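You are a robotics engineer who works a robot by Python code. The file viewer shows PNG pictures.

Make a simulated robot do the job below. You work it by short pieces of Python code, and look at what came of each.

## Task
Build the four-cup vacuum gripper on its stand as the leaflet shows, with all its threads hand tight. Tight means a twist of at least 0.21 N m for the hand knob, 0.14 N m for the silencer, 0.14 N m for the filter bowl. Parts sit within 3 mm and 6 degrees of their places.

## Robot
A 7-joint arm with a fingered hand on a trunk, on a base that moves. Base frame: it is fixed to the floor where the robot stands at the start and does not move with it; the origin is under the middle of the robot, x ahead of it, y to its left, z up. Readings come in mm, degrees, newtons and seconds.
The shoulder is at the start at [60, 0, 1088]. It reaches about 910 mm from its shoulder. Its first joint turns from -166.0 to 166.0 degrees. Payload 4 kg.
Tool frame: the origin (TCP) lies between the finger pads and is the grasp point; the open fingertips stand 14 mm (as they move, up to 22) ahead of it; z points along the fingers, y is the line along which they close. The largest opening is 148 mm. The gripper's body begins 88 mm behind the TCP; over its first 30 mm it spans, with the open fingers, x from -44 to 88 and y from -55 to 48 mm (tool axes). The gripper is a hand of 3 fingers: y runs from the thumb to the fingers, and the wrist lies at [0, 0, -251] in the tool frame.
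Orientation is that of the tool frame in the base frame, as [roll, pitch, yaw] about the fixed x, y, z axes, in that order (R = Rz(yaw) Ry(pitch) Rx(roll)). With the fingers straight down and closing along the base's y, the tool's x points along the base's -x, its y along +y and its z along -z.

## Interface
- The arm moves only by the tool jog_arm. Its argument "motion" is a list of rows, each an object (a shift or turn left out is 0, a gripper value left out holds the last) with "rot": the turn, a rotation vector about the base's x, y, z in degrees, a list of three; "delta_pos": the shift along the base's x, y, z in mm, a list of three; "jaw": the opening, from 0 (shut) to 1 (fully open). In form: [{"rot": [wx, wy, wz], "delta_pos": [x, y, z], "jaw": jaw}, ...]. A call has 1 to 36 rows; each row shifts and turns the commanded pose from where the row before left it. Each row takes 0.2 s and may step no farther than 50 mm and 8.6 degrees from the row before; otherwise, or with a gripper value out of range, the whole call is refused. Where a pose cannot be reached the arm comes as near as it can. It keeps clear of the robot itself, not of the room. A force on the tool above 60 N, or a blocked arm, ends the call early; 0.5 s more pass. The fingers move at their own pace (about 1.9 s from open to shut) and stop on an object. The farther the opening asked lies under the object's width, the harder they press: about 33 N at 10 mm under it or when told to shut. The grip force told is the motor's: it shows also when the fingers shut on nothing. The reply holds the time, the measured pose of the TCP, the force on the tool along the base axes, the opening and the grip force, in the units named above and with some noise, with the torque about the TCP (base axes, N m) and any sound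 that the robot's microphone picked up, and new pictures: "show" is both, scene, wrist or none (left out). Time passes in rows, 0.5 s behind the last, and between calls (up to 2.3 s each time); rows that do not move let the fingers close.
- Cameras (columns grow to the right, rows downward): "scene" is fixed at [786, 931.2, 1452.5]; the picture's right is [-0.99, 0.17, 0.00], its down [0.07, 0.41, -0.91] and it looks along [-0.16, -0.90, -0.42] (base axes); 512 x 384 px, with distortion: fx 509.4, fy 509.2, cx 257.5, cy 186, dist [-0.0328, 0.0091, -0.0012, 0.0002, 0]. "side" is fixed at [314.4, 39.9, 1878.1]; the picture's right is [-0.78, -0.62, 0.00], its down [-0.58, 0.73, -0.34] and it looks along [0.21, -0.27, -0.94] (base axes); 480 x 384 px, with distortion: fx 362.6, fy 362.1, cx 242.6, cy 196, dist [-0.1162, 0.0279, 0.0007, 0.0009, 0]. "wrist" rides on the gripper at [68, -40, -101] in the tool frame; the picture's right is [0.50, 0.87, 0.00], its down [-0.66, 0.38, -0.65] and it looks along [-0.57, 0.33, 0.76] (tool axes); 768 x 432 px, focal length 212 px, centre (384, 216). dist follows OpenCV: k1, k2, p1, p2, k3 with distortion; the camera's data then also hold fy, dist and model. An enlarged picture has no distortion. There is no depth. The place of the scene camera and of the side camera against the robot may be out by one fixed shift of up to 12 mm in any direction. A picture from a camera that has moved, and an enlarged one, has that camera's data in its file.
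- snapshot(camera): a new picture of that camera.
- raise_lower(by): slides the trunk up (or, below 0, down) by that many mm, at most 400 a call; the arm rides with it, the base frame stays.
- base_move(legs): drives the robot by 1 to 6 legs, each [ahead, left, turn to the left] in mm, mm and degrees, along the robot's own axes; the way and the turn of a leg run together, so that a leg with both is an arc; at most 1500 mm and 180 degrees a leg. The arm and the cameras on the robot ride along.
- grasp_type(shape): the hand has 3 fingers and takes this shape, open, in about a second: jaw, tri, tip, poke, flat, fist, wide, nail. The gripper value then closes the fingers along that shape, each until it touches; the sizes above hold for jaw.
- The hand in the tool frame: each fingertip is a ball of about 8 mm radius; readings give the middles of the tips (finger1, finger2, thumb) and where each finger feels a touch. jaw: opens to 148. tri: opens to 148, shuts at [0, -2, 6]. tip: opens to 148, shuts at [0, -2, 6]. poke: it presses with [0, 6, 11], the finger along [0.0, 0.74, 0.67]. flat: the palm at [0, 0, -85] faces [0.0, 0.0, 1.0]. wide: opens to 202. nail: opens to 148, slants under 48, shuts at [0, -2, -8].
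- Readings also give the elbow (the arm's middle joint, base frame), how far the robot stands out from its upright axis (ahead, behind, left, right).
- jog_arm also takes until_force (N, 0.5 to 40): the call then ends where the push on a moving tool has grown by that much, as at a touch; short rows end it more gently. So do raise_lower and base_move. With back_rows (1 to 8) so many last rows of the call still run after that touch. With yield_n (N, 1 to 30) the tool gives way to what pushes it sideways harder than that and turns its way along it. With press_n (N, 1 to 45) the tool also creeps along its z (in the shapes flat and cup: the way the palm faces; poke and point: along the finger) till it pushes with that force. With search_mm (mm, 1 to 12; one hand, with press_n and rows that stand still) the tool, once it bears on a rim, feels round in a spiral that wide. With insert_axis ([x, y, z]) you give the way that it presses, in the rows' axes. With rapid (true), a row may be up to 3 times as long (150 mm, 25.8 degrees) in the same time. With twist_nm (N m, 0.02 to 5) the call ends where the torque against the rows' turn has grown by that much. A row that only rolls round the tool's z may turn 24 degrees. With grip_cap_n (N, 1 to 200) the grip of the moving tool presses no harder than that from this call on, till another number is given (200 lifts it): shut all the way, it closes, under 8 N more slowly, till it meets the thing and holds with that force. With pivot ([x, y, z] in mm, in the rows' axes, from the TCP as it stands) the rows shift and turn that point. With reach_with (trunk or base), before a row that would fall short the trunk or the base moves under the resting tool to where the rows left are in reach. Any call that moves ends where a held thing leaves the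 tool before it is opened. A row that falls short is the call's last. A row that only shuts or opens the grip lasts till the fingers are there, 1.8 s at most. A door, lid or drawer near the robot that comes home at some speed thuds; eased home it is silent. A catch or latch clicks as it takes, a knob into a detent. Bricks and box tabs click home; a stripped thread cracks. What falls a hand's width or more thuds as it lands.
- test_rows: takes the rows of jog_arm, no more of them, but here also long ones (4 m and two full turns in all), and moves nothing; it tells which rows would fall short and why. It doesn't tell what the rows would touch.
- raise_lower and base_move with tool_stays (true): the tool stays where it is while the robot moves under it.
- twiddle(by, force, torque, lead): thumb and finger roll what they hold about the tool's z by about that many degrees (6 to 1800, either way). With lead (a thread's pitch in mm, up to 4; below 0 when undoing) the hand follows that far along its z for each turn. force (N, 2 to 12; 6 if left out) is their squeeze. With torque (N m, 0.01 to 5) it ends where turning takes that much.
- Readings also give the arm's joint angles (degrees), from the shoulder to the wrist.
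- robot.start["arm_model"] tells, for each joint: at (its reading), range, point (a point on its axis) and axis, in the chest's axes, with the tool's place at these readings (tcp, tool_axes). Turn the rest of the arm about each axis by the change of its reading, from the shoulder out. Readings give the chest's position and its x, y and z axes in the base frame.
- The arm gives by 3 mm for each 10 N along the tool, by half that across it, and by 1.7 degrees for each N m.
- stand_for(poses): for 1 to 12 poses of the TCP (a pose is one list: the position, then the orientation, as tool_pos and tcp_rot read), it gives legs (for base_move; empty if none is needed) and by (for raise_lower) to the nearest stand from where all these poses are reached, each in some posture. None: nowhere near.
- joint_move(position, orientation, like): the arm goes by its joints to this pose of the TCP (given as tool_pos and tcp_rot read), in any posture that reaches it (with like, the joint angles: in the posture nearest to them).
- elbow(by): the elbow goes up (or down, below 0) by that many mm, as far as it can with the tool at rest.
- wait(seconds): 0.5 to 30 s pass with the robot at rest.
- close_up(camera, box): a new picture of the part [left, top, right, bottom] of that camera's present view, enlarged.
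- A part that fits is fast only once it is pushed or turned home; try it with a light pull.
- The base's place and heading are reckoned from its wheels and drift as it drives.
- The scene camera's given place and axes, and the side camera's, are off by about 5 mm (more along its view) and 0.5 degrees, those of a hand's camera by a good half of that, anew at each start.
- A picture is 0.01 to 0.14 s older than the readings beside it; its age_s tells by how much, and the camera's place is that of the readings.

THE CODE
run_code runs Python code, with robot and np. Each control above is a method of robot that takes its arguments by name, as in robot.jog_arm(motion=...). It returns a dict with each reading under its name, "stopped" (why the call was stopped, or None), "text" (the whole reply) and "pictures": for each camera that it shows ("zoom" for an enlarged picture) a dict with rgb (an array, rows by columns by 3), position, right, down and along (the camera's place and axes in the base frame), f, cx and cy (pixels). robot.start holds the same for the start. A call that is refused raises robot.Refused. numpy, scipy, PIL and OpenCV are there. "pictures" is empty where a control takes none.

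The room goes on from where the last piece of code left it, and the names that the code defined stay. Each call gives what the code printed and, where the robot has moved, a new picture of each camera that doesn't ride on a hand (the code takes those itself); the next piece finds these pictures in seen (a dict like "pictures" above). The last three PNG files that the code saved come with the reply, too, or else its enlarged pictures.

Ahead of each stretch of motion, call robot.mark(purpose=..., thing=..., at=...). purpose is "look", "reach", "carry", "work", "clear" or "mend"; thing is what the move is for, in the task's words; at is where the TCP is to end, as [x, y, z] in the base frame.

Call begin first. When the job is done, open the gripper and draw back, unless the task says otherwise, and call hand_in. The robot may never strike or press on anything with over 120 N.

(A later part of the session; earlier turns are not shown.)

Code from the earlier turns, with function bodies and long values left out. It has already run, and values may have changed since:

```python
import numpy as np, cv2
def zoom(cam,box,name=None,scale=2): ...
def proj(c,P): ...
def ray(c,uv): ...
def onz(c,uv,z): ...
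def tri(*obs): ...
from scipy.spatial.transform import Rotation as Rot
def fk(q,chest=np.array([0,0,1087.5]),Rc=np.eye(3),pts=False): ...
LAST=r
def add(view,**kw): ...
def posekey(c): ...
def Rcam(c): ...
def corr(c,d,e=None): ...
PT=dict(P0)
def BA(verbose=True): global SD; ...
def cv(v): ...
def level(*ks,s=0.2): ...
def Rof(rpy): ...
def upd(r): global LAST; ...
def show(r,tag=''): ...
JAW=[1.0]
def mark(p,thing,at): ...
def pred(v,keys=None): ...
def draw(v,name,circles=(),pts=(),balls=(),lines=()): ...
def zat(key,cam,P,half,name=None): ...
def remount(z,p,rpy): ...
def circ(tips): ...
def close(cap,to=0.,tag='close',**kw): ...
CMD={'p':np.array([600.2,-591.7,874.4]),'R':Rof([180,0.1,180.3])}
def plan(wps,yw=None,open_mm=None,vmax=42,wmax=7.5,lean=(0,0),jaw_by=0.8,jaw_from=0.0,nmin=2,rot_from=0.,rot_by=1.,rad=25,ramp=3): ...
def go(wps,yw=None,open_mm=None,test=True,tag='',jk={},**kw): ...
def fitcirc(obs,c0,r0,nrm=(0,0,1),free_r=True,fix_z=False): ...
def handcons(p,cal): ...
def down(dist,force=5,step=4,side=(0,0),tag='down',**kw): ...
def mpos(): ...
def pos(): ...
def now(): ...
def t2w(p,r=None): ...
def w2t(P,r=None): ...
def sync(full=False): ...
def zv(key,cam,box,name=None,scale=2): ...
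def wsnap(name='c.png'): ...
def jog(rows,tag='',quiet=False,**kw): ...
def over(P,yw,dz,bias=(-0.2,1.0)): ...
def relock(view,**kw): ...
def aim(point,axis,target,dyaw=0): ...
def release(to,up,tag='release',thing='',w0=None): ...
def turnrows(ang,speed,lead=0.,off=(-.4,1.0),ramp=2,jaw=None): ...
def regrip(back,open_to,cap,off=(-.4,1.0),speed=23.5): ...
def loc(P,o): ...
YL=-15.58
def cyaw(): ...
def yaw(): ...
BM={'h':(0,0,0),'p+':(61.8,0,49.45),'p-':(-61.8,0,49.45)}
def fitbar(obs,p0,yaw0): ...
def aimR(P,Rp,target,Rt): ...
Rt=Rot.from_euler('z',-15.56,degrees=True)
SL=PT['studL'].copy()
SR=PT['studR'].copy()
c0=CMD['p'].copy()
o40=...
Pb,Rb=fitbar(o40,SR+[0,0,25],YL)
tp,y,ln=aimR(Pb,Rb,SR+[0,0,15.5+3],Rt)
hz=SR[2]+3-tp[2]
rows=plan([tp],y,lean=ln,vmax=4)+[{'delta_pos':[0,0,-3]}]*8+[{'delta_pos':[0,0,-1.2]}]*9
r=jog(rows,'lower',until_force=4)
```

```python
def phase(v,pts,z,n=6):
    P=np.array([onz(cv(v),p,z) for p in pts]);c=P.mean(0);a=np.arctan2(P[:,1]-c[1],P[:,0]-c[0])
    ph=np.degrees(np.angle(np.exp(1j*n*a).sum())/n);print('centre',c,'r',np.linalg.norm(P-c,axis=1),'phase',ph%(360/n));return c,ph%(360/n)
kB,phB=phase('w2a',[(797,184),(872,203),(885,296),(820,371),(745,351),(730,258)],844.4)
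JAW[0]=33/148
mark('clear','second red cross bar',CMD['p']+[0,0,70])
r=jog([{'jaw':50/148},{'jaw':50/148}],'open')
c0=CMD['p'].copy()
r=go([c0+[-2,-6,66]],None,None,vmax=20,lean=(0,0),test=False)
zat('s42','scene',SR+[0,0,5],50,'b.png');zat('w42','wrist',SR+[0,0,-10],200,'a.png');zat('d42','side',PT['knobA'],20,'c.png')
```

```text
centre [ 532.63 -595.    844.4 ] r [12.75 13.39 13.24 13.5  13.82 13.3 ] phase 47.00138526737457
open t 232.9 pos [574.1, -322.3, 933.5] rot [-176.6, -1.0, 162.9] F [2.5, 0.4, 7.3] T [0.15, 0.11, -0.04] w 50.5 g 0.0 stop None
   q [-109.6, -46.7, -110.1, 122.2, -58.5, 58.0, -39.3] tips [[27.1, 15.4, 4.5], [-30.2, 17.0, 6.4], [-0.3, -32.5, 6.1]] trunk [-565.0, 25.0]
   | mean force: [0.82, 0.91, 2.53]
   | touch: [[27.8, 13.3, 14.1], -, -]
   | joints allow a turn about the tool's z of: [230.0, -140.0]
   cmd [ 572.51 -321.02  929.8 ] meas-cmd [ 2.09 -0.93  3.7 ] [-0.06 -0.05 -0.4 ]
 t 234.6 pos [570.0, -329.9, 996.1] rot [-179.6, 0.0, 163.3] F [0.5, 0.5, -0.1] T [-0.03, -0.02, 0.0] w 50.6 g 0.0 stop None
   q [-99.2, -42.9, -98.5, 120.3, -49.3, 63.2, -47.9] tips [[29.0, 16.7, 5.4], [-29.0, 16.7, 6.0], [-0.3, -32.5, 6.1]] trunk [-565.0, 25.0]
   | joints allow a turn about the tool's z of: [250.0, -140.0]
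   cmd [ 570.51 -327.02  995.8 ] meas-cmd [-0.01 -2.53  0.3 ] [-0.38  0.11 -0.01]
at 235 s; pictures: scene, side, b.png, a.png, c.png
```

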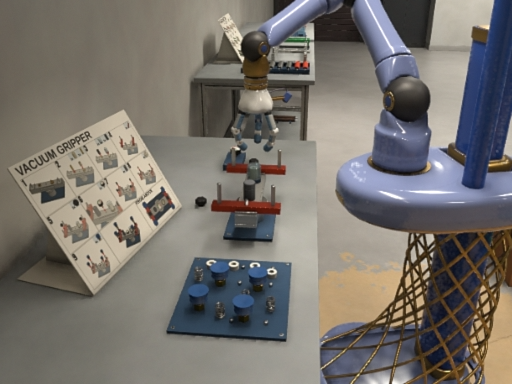

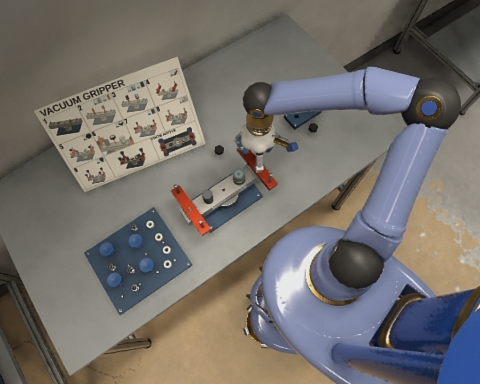

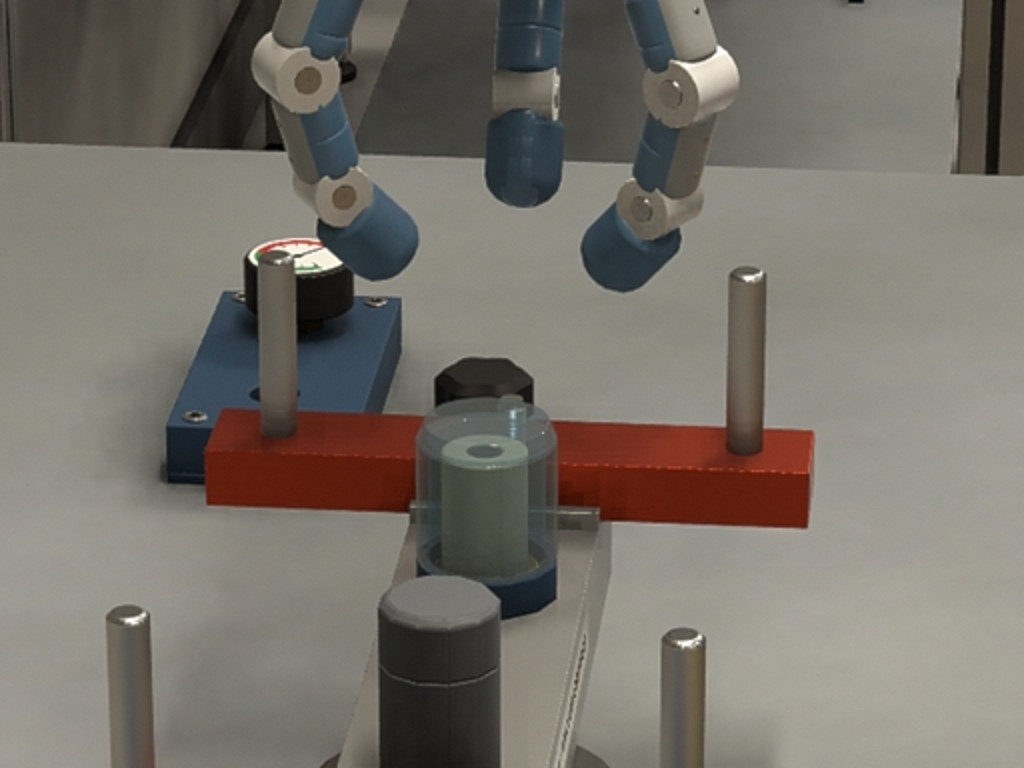

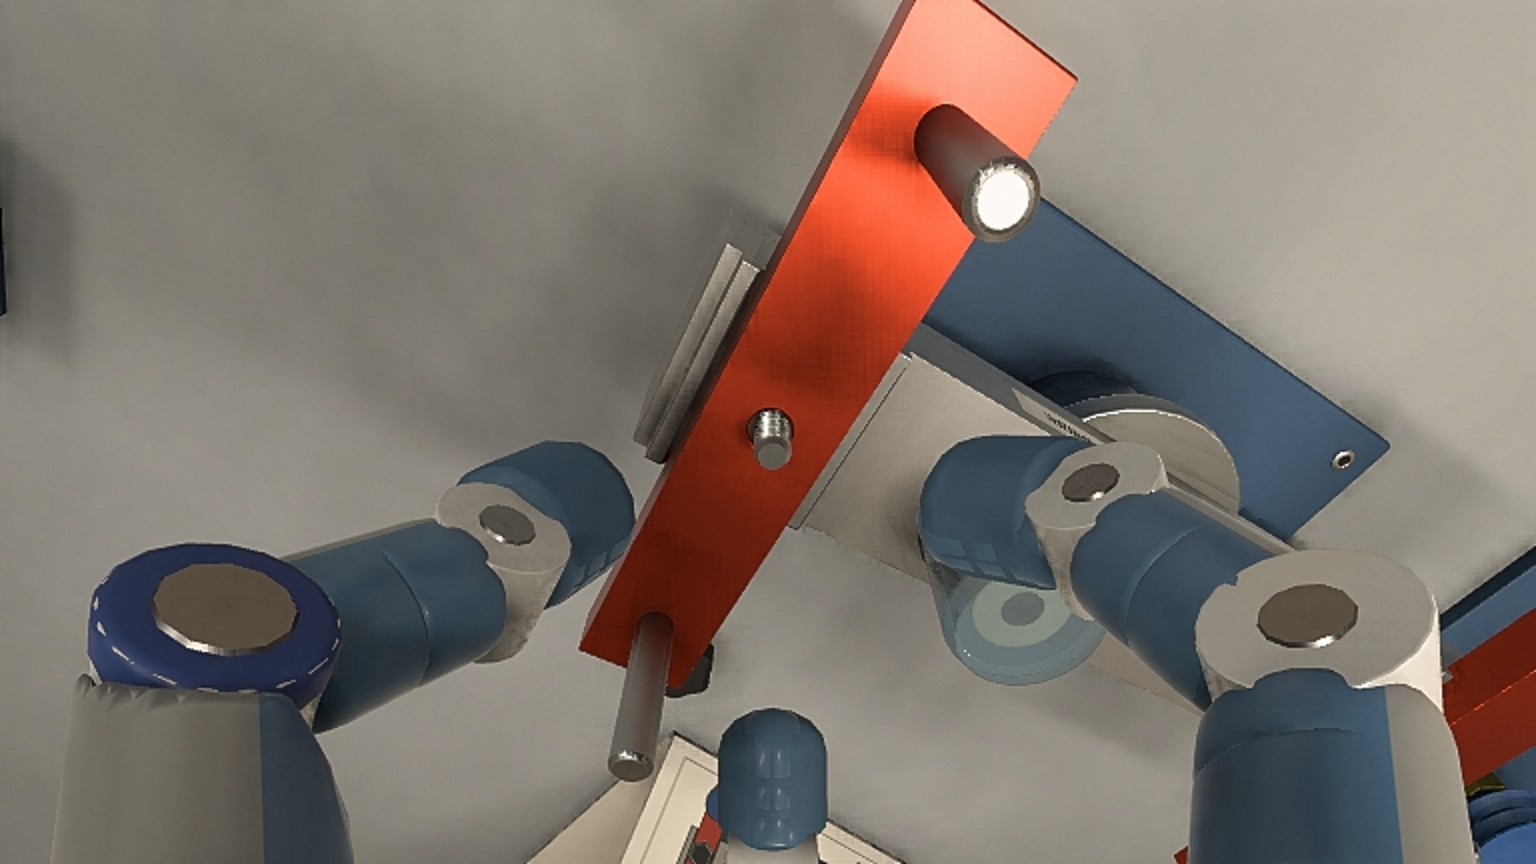

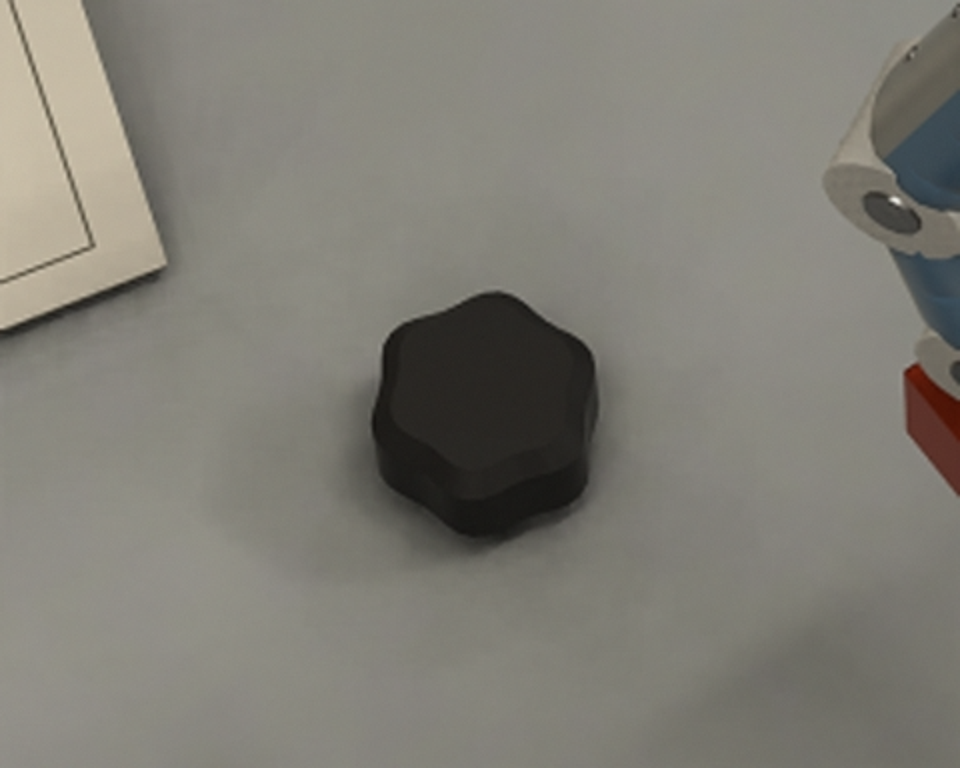

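```python
sh42=relock('w42',studR=(772,453),st_scr2=(1343,459))
PbR,RbR=fitbar({'w42':{'p-':(1002,200),'p+':(630,768),'-Lt':(1079,77),'+Rt':(580,649)},'s42':{'p+':(276,257),'p-':(747,273),'-Rt':(813,431),'-Lt':(810,472),'-Lb':(807,526),'+Lt':(206,450),'+Lb':(207,502),'+Rt':(221,410)}},SR-[0,0,12],YL)
PbL,RbL=fitbar({'s37':{'p+':(233,236),'p-':(788,258),'-Rt':(868,435),'-Lt':(862,493),'-Lb':(859,555),'+Lt':(152,461),'+Lb':(154,522),'+Rt':(174,406)}},SL-[0,0,12],YL)
cs=[onz(cv('w2a'),p,842.5) for p in [(340,83),(822,637),(617,813),(142,397)]];print(cs)
e=cs[1]-cs[0];e/=np.linalg.norm(e);nn=np.array([e[1],-e[0],0]);print('dist',(cs[0]-kB)@nn,'normal',np.degrees(np.arctan2(nn[1],nn[0])),'along',(kB-cs[0])@e,np.linalg.norm(cs[1]-cs[0]))
kA,phA=phase('d42',[(495,293),(572,340),(566,428),(473,471),(394,417),(403,335)],844.5)
```

```text
relock shift [ 0.15 -0.72  0.13] res [-0.07 -0.07  0.01  0.06]
bar [ 569.6  -329.61  930.12    0.38   -0.06  -15.29] rms 0.2551696574997964 max 0.49262765918989987
bar [ 631.64 -107.01  930.76    0.69   -0.    -15.4 ] rms 0.1454840011381191 max 0.31060177802108396
[array([ 547.98, -670.23,  842.5 ]), array([ 579.83, -555.79,  842.5 ]), array([ 636.62, -571.56,  842.5 ]), array([ 605.08, -686.38,  842.5 ])]
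dist 34.95701272227335 normal -15.548752082691733 along 68.36646799468382 118.79681453408602
centre [ 723.43 -334.89  844.5 ] r [13.38 13.31 13.36 13.73 13.22 13.1 ] phase 4.985335908670996
at 235 s; pictures: none, as the robot has not moved
```

```python
CMD['p']=pos()+sh42
kB=np.array([532.7,-595.0,844.4]);YK=182
h=over(kB,YK,26,bias=(-.2,.5))
mark('reach','hand knob',h)
r=go([[560,-370,1003],[537,-560,930],h+[0,3,22],h],YK,40)
zat('w43','wrist',kB,150);draw('w43','a.png',circles=[(kB,13.4)],pts=[PT[k] for k in ('blk_s1','blk_s2','blk_s3','gauge')])
zat('s43','scene',kB,43);draw('s43','b.png',circles=[(kB,13.4)],pts=[t2w(t) for t in LAST['fingertips']])
```

```text
t 237.2 pos [531.1, -594.3, 871.0] rot [-179.8, 0.1, -177.9] F [0.0, -0.1, 0.1] T [0.0, 0.05, 0.0] w 39.1 g 0.0 stop None
   q [-87.8, -68.2, -114.2, 95.0, -68.5, 65.5, -99.0] tips [[23.7, 13.3, 6.5], [-24.1, 14.5, 6.8], [0.5, -27.8, 5.8]] trunk [-565.0, 25.0]
   | joints allow a turn about the tool's z of: [290.0, -70.0]
   cmd [ 532.52 -595.51  870.4 ] meas-cmd [-0.92  1.56  0.6 ] [-0.2  -0.11  0.1 ]
at 237 s; pictures: scene, side, a.png, b.png
```

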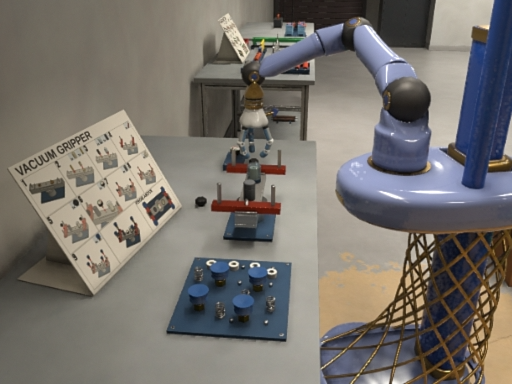

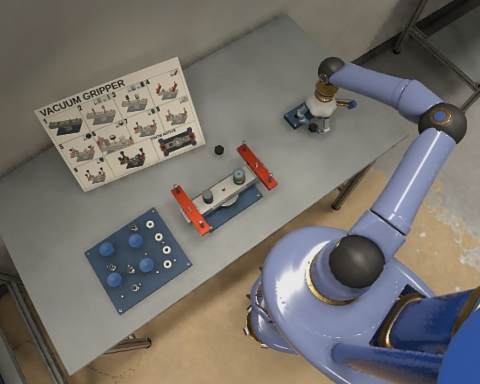

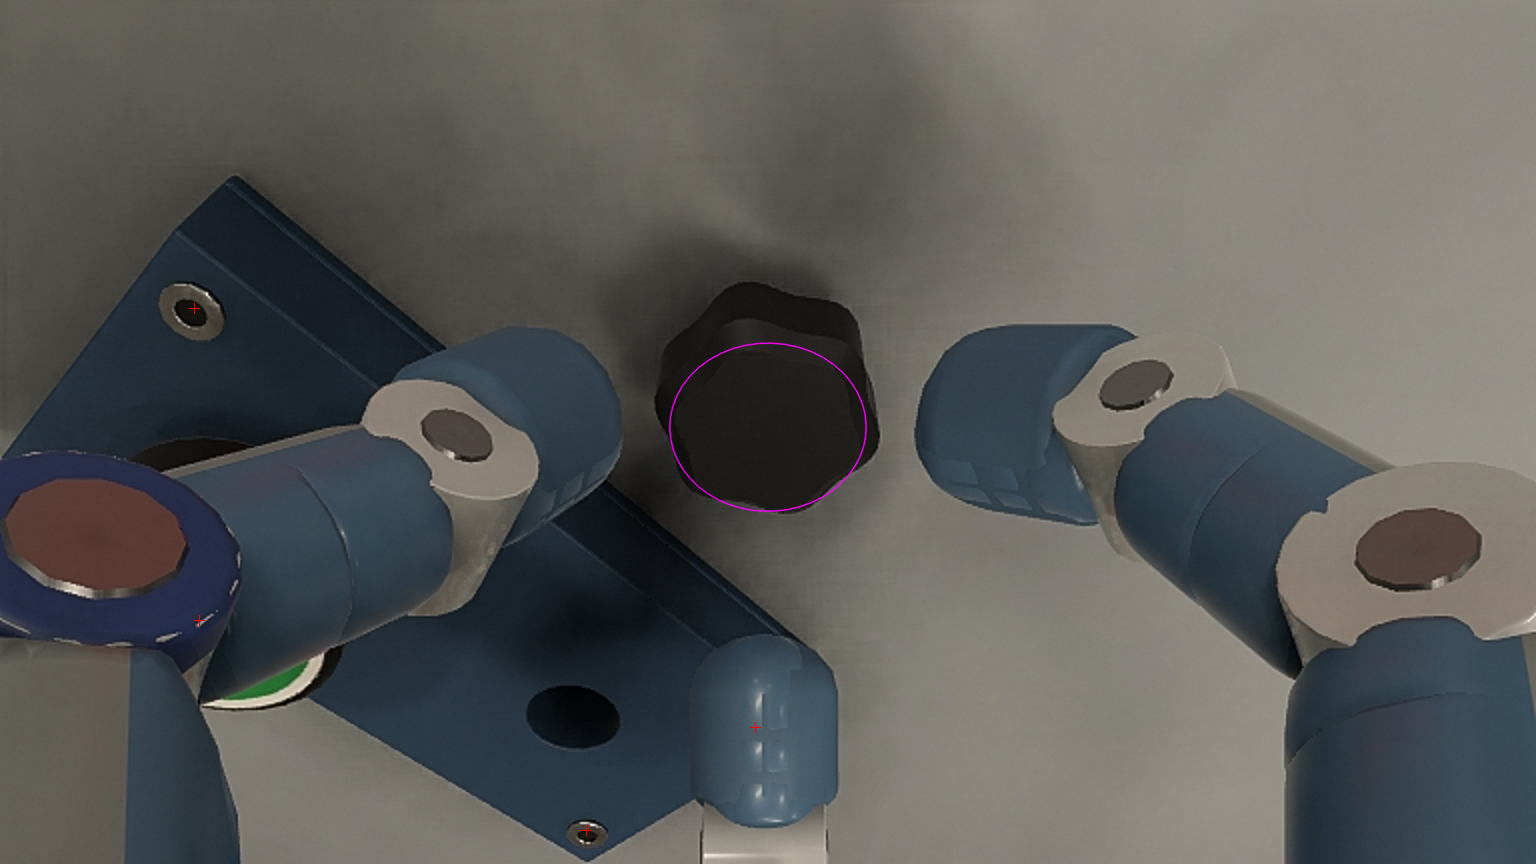

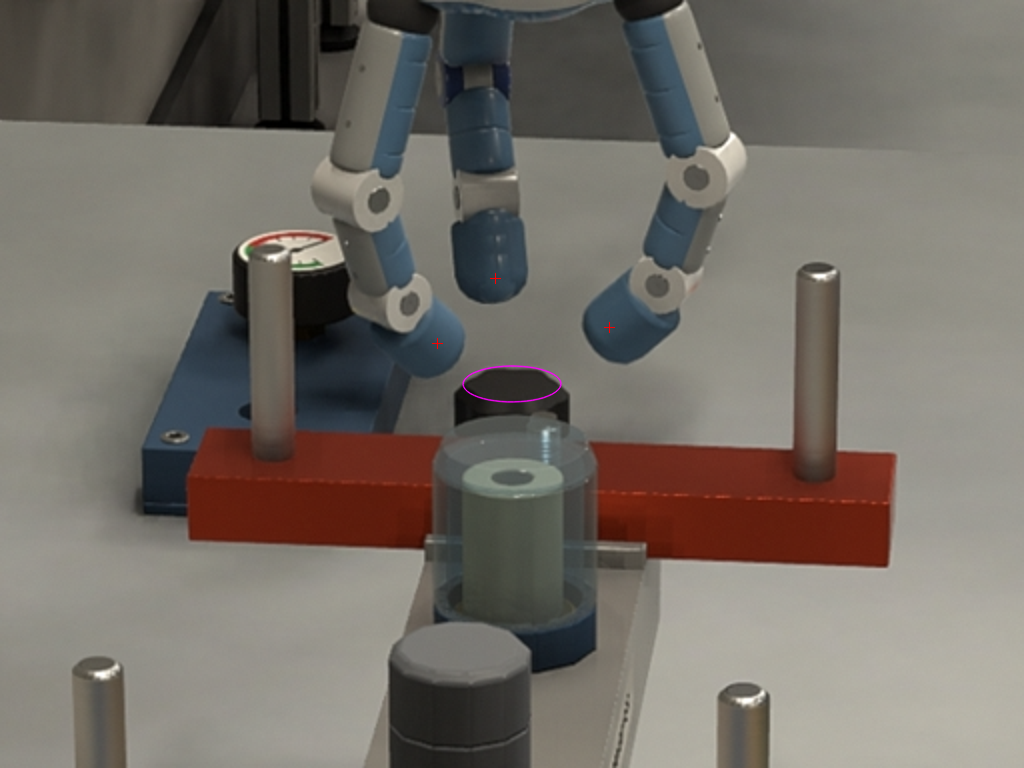

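```python
sh=relock('w43',blk_s3=(190,313),blk_s1=(587,834));CMD['p']=pos()+sh
g=over(kB,YK,0,bias=(-.2,.5));mark('reach','hand knob',g)
r=go([g],YK,37,vmax=12,test=False)
r=jog([{'jaw':0.}]*2,'close',grip_cap_n=12);print(circ(r['fingertips']))
zat('w44','wrist',kB,80,'c.png')
h=over(SR,284.4,9+21.3,bias=(-.2,.7))
mark('carry','hand knob',h)
if 20<r['width']<33:
    r=go([g+[0,0,80],[555,-420,995],h+[-4,-14,30],h],284.4,rot_from=.12,rot_by=.88)
    zat('w45','wrist',SR+[0,0,15],130,'a.png');zat('s45','scene',SR+[0,0,20],43,'b.png')
```

```text
relock shift [-0.14  0.04 -0.82] res [ 0.18 -0.08 -0.19  0.04]
 t 238.3 pos [533.6, -594.8, 844.8] rot [-179.7, 0.0, -178.0] F [-0.2, -0.8, 0.5] T [0.0, 0.01, 0.0] w 36.5 g 0.0 stop None
   q [-89.0, -70.5, -116.4, 94.4, -70.5, 63.7, -97.9] tips [[23.2, 12.7, 6.2], [-23.4, 12.6, 5.2], [0.4, -27.6, 6.0]] trunk [-565.0, 25.0]
   | joints allow a turn about the tool's z of: [280.0, -70.0]
   cmd [ 532.52 -595.51  844.4 ] meas-cmd [1.58 1.06 0.4 ] [-0.3  -0.01  0.  ]
close t 239.7 pos [533.6, -594.7, 844.9] rot [-179.7, 0.0, -178.0] F [0.0, 0.1, -0.7] T [0.03, 0.02, 0.01] w 23.8 g 12.0 stop None
   q [-88.9, -70.4, -116.3, 94.5, -70.6, 63.7, -97.9] tips [[16.7, 9.9, 5.0], [-16.3, 9.7, 6.5], [-0.1, -18.6, 6.1]] trunk [-565.0, 25.0]
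   | mean force: [0.11, -0.14, 0.09]
   | touch: [[11.1, 7.4, 4.8], [-11.9, 5.8, 5.6], [0.8, -14.9, 5.3]]
   | joints allow a turn about the tool's z of: [280.0, -70.0]
   cmd [ 532.52 -595.51  844.4 ] meas-cmd [1.58 1.16 0.5 ] [-0.3  -0.01  0.  ]
(array([0.26, 0.39]), np.float64(18.994478625258424))
 t 244.3 pos [572.9, -328.4, 971.7] rot [-179.7, 0.2, -75.6] F [0.6, -0.5, 0.2] T [-0.02, 0.01, -0.03] w 23.9 g 12.0 stop None
   q [-98.7, -62.3, -90.1, 121.6, -65.9, 75.4, -157.5] tips [[17.0, 8.2, 4.6], [-15.4, 9.0, 5.3], [-0.1, -18.6, 6.1]] trunk [-565.0, 25.0]
   | touch: [[11.8, 6.8, 3.9], [-10.3, 6.5, 5.4], [0.8, -14.0, 5.3]]
   | joints allow a turn about the tool's z of: [360.0, -20.0]
   cmd [ 570.24 -329.64  971.43] meas-cmd [3.16 1.59 0.27] [ 0.27 -0.24 -0.  ]
at 244 s; pictures: scene, side, c.png, a.png, b.png
```

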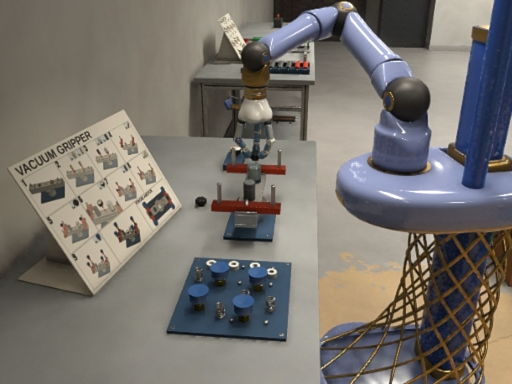

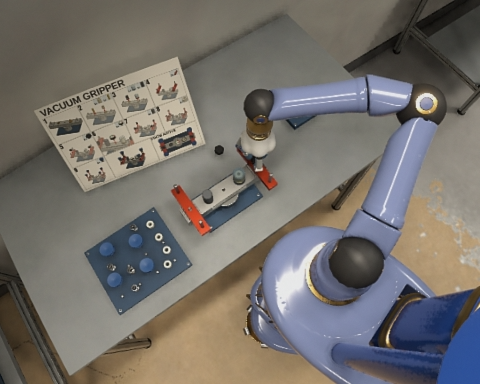

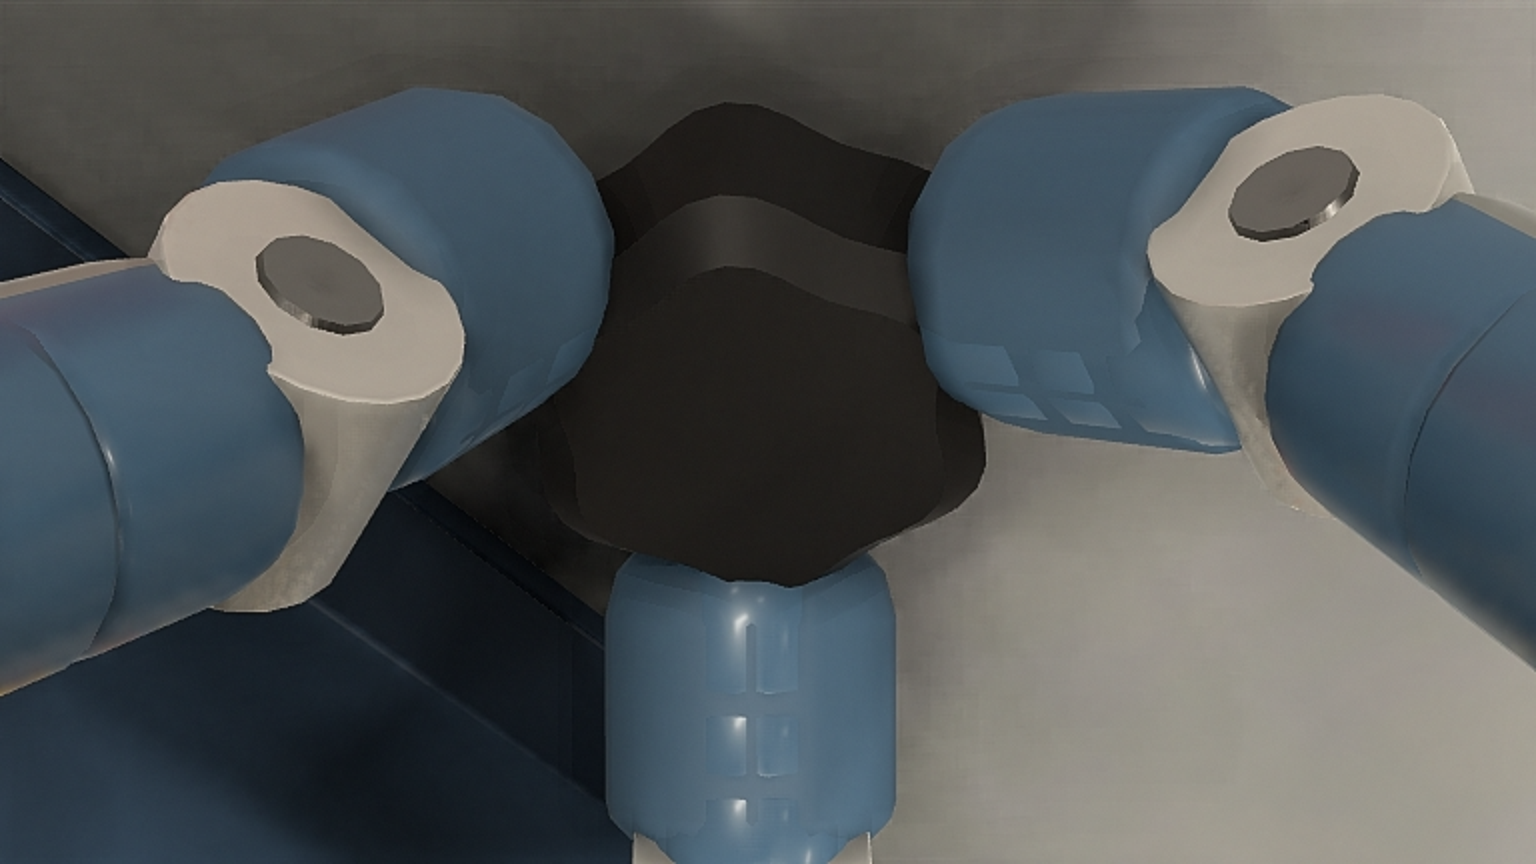

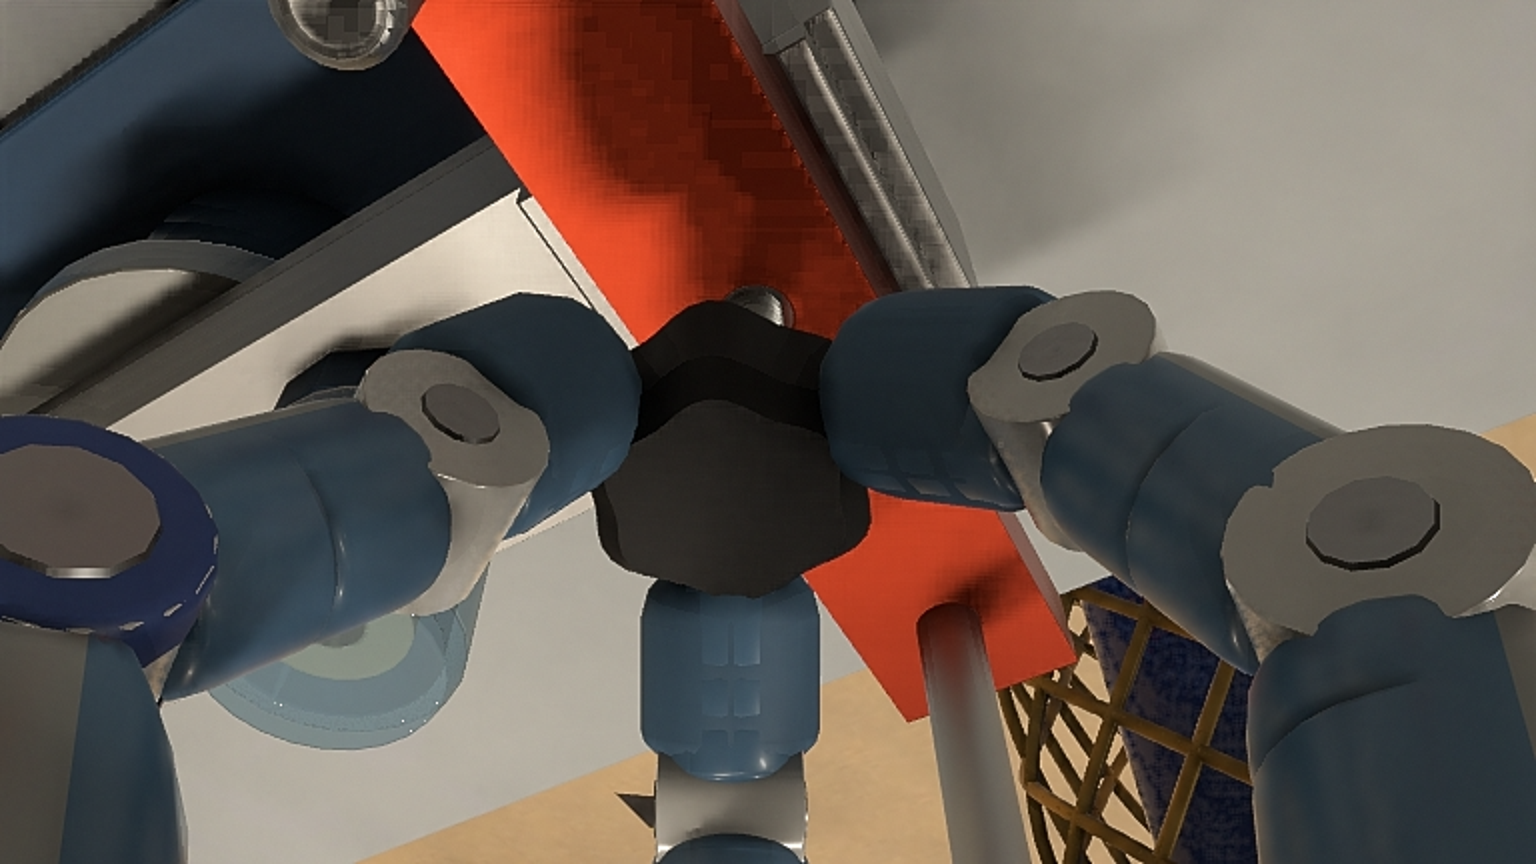

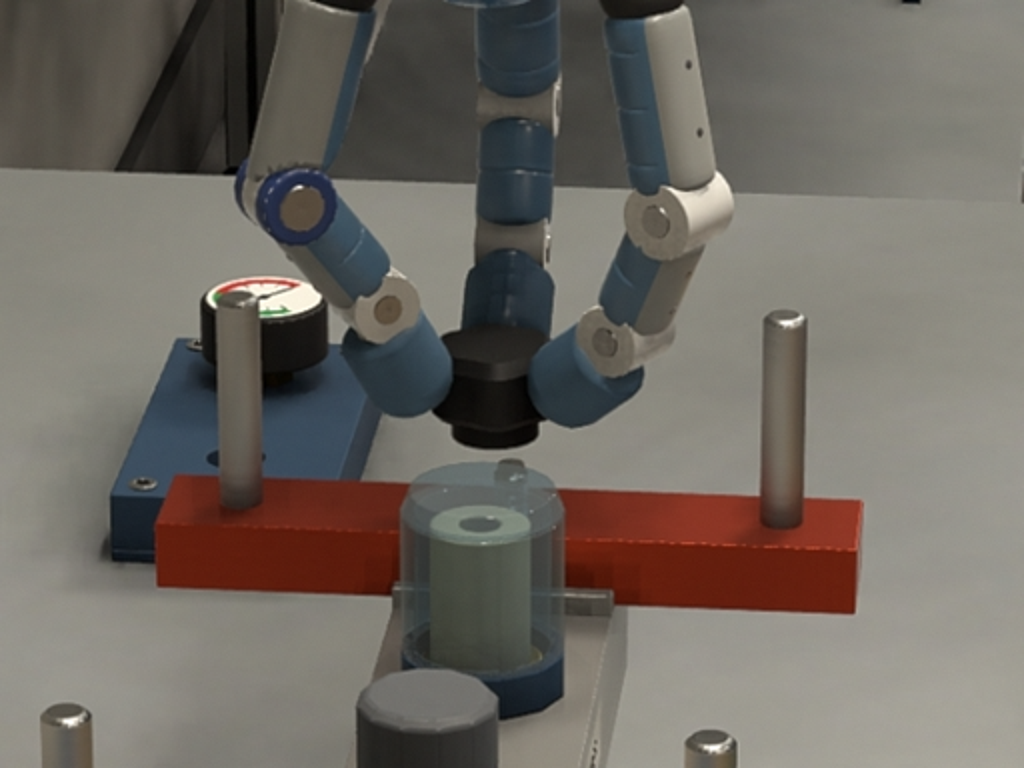

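```python
RbR=Rot.from_euler('z',-15.4,degrees=True);PbR=np.array([569.6,-329.6,929.9])
for k,v in BM.items(): PT['R'+k]=PbR+RbR.apply(v)
pred('w45',['R-Lt','R-Rt','Rp+','Rh']);pred('s45',['studR','Rp+','Rp-'])
sh=relock('w45',**{'R-Lt':(909,721),'R-Rt':(1075,661),'Rh':(758,317)})
kt,res=tri((cv('w45'),(733,493)),(cv('s45'),(494,343)));print('knob top',kt,res,'TCP',pos()+sh,w2t(kt-sh))
print(fitcirc({'s45':[(452,432),(470,444),(495,447),(520,444),(538,432)],'w45':[]},kt-[0,0,21.3],9.7,free_r=True,fix_z=True))
zat('d45','side',SR+[0,0,20],30,'c.png')
draw('w45','a.png',circles=[(kt,13.4),(kt-[0,0,2.5],16),(kt-[0,0,15],16)],pts=[PT[k] for k in ['R-Lt','R-Rt','Rp+','Rh']])
```

```text
w45 R-Lt [915. 715.]
w45 R-Rt [1083.  654.]
w45 Rh [763. 314.]
s45 studR [511. 466.]
s45 Rp+ [238. 299.]
s45 Rp- [786. 318.]
relock shift [-0.32 -0.76 -0.57] res [-0.07 -0.11  0.36 -0.28 -0.23  0.34]
knob top [ 573.75 -330.03  970.9 ] [np.float64(0.4229880056430234), np.float64(0.4229880056431109)] TCP [ 573.08 -328.81  971.13] [ 1.35 -0.34  0.22]
(array([ 573.1 , -330.54,  949.6 ]), np.float64(9.76410583462405), np.float64(0.005988415296194205))
at 244 s; pictures: c.png, a.png
```

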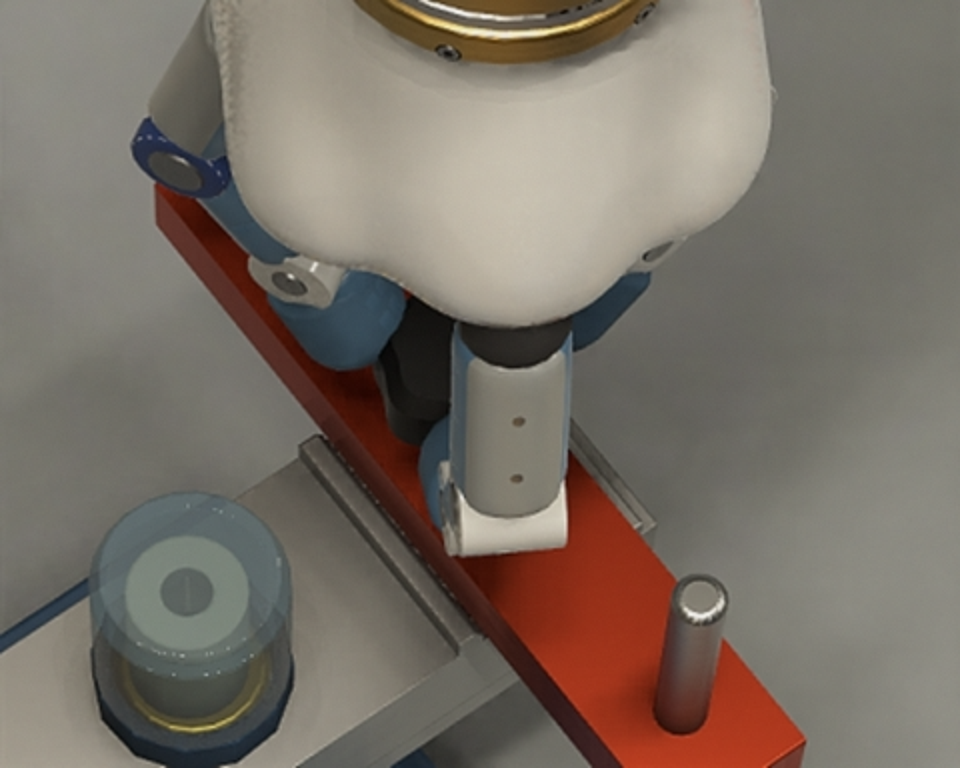

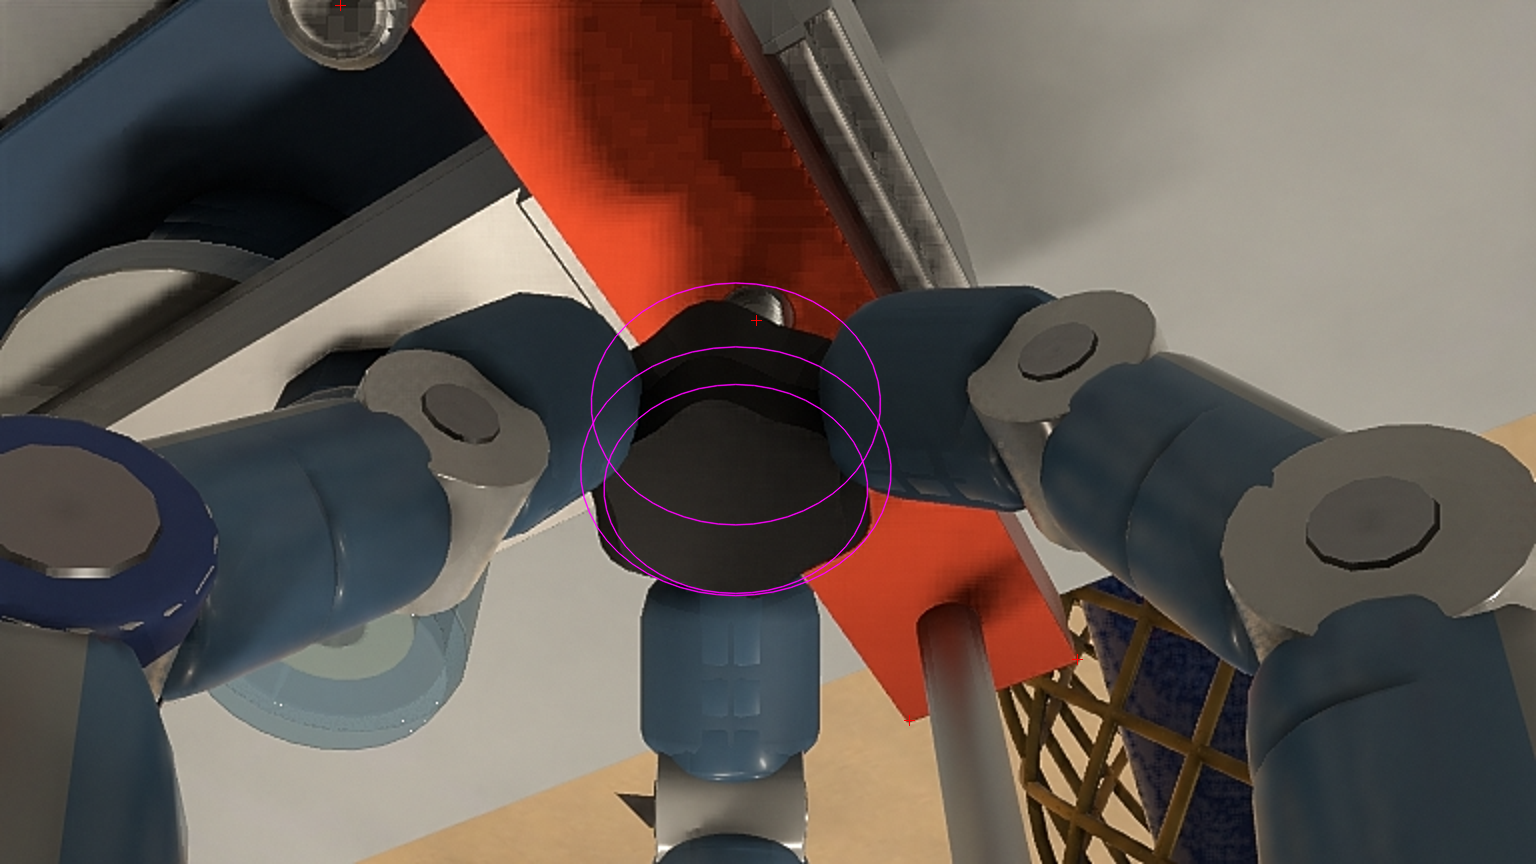

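```python
kt,res=tri((cv('w45'),(733,500)),(cv('s45'),(494,343)));print('knob top',kt,res,w2t(kt-sh))
d=SR-kt;d[2]=0;d[0]+=.25;print(d)
hb=kt[2]-21.3-CMD['p'][2]
mark('carry','hand knob',CMD['p']+d-[0,0,12])
rows=plan([CMD['p']+d-[0,0,4]],None,lean=None,vmax=3)
r=jog(rows,'centre')
zat('s46','scene',SR+[0,0,12],25,'c.png');print(proj(cv('s46'),SR))
```

```text
knob top [ 573.58 -329.61  971.19] [np.float64(0.15108693461594294), np.float64(0.15108693461589445)] [ 0.9  -0.28 -0.07]
[-3.81 -0.01  0.  ]
centre t 244.9 pos [567.2, -328.6, 966.7] rot [-179.5, 0.1, -75.7] F [-0.1, 1.2, 0.5] T [-0.01, 0.01, -0.03] w 24.1 g 12.0 stop None
   q [-98.0, -62.4, -90.3, 122.7, -66.4, 74.9, -157.1] tips [[17.0, 8.2, 4.6], [-15.4, 9.0, 5.3], [-0.1, -18.6, 6.1]] trunk [-565.0, 25.0]
   | touch: [[11.5, 7.7, 5.6], [-11.0, 6.0, 4.7], [1.0, -14.5, 5.1]]
   | joints allow a turn about the tool's z of: [360.0, -20.0]
   cmd [ 566.43 -329.65  967.43] meas-cmd [ 1.27  1.4  -0.73] [ 0.22 -0.46 -0.1 ]
[510.96 468.81]
at 245 s; pictures: scene, side, c.png
```

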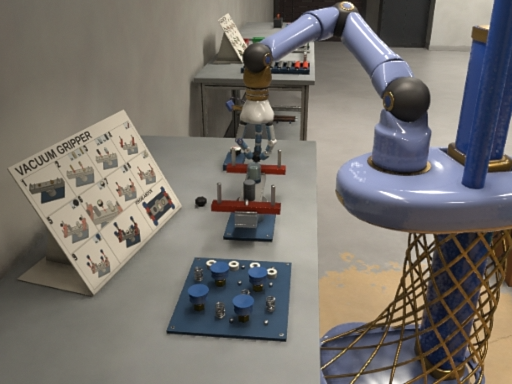

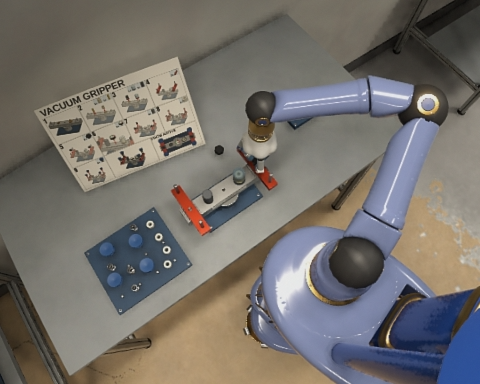

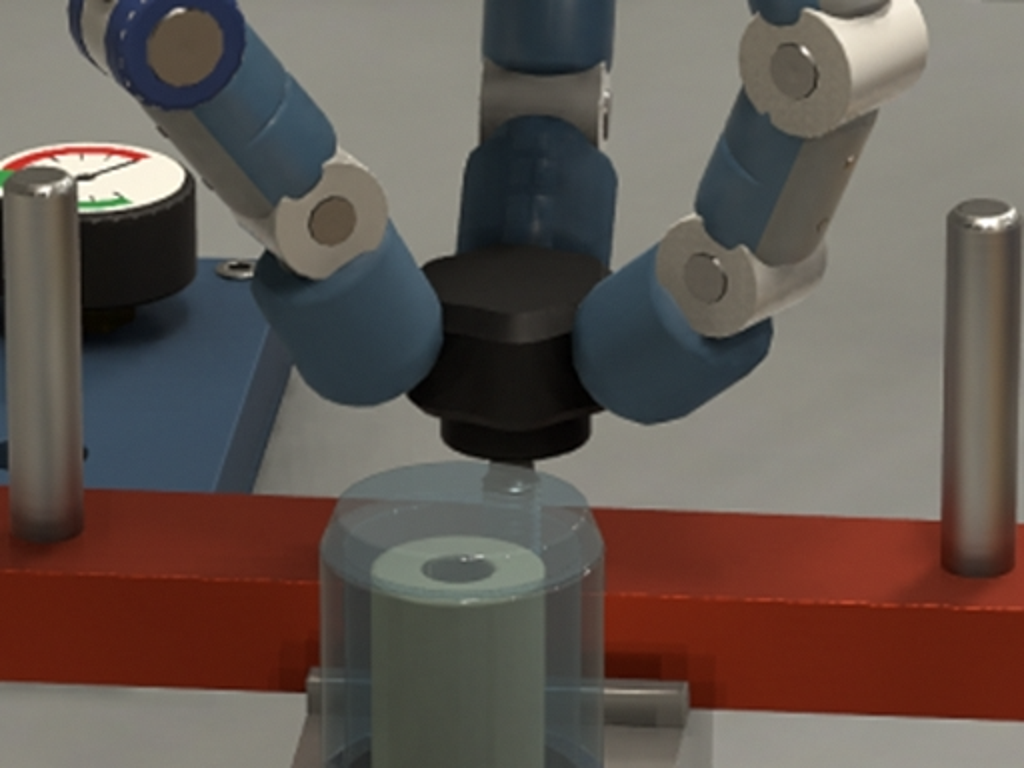

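```python
rows=[{'delta_pos':[.6,-.1,-1]}]+[{'delta_pos':[0,0,-1.5]}]*12
r=jog(rows,'lower',until_force=4)
print('bottom z',pos()[2]+hb)
zat('s47','scene',SR+[0,0,12],43,'b.png');zat('w47','wrist',SR+[0,0,10],130,'a.png')
```

```text
lower t 247.5 pos [568.1, -328.2, 956.6] rot [-179.5, 0.2, -75.7] F [0.4, 2.0, -0.1] T [0.0, 0.01, 0.02] w 24.8 g 11.7 stop stopped in row 11: the force on the tool changed by as much as was asked; the commanded pose now lies on the row's line, as far along as the tool got
   q [-98.5, -63.7, -91.5, 123.0, -68.1, 74.4, -156.4] tips [[15.7, 8.6, 4.5], [-15.4, 9.0, 5.3], [-0.4, -19.2, 4.6]] trunk [-565.0, 25.0]
   | touch: [[12.3, 7.2, 5.3], [-12.2, 5.3, 5.5], [1.6, -13.8, 5.6]]
   | joints allow a turn about the tool's z of: [360.0, -20.0]
   | stopped in row 11: the force on the tool changed by as much as was asked; the commanded pose now lies on the row's line, as far along as the tool got
   cmd [ 567.03 -329.75  956.6 ] meas-cmd [1.57 1.9  0.  ] [ 0.32 -0.43 -0.1 ]
bottom z 935.0569913762539
at 248 s; pictures: scene, side, b.png, a.png
```

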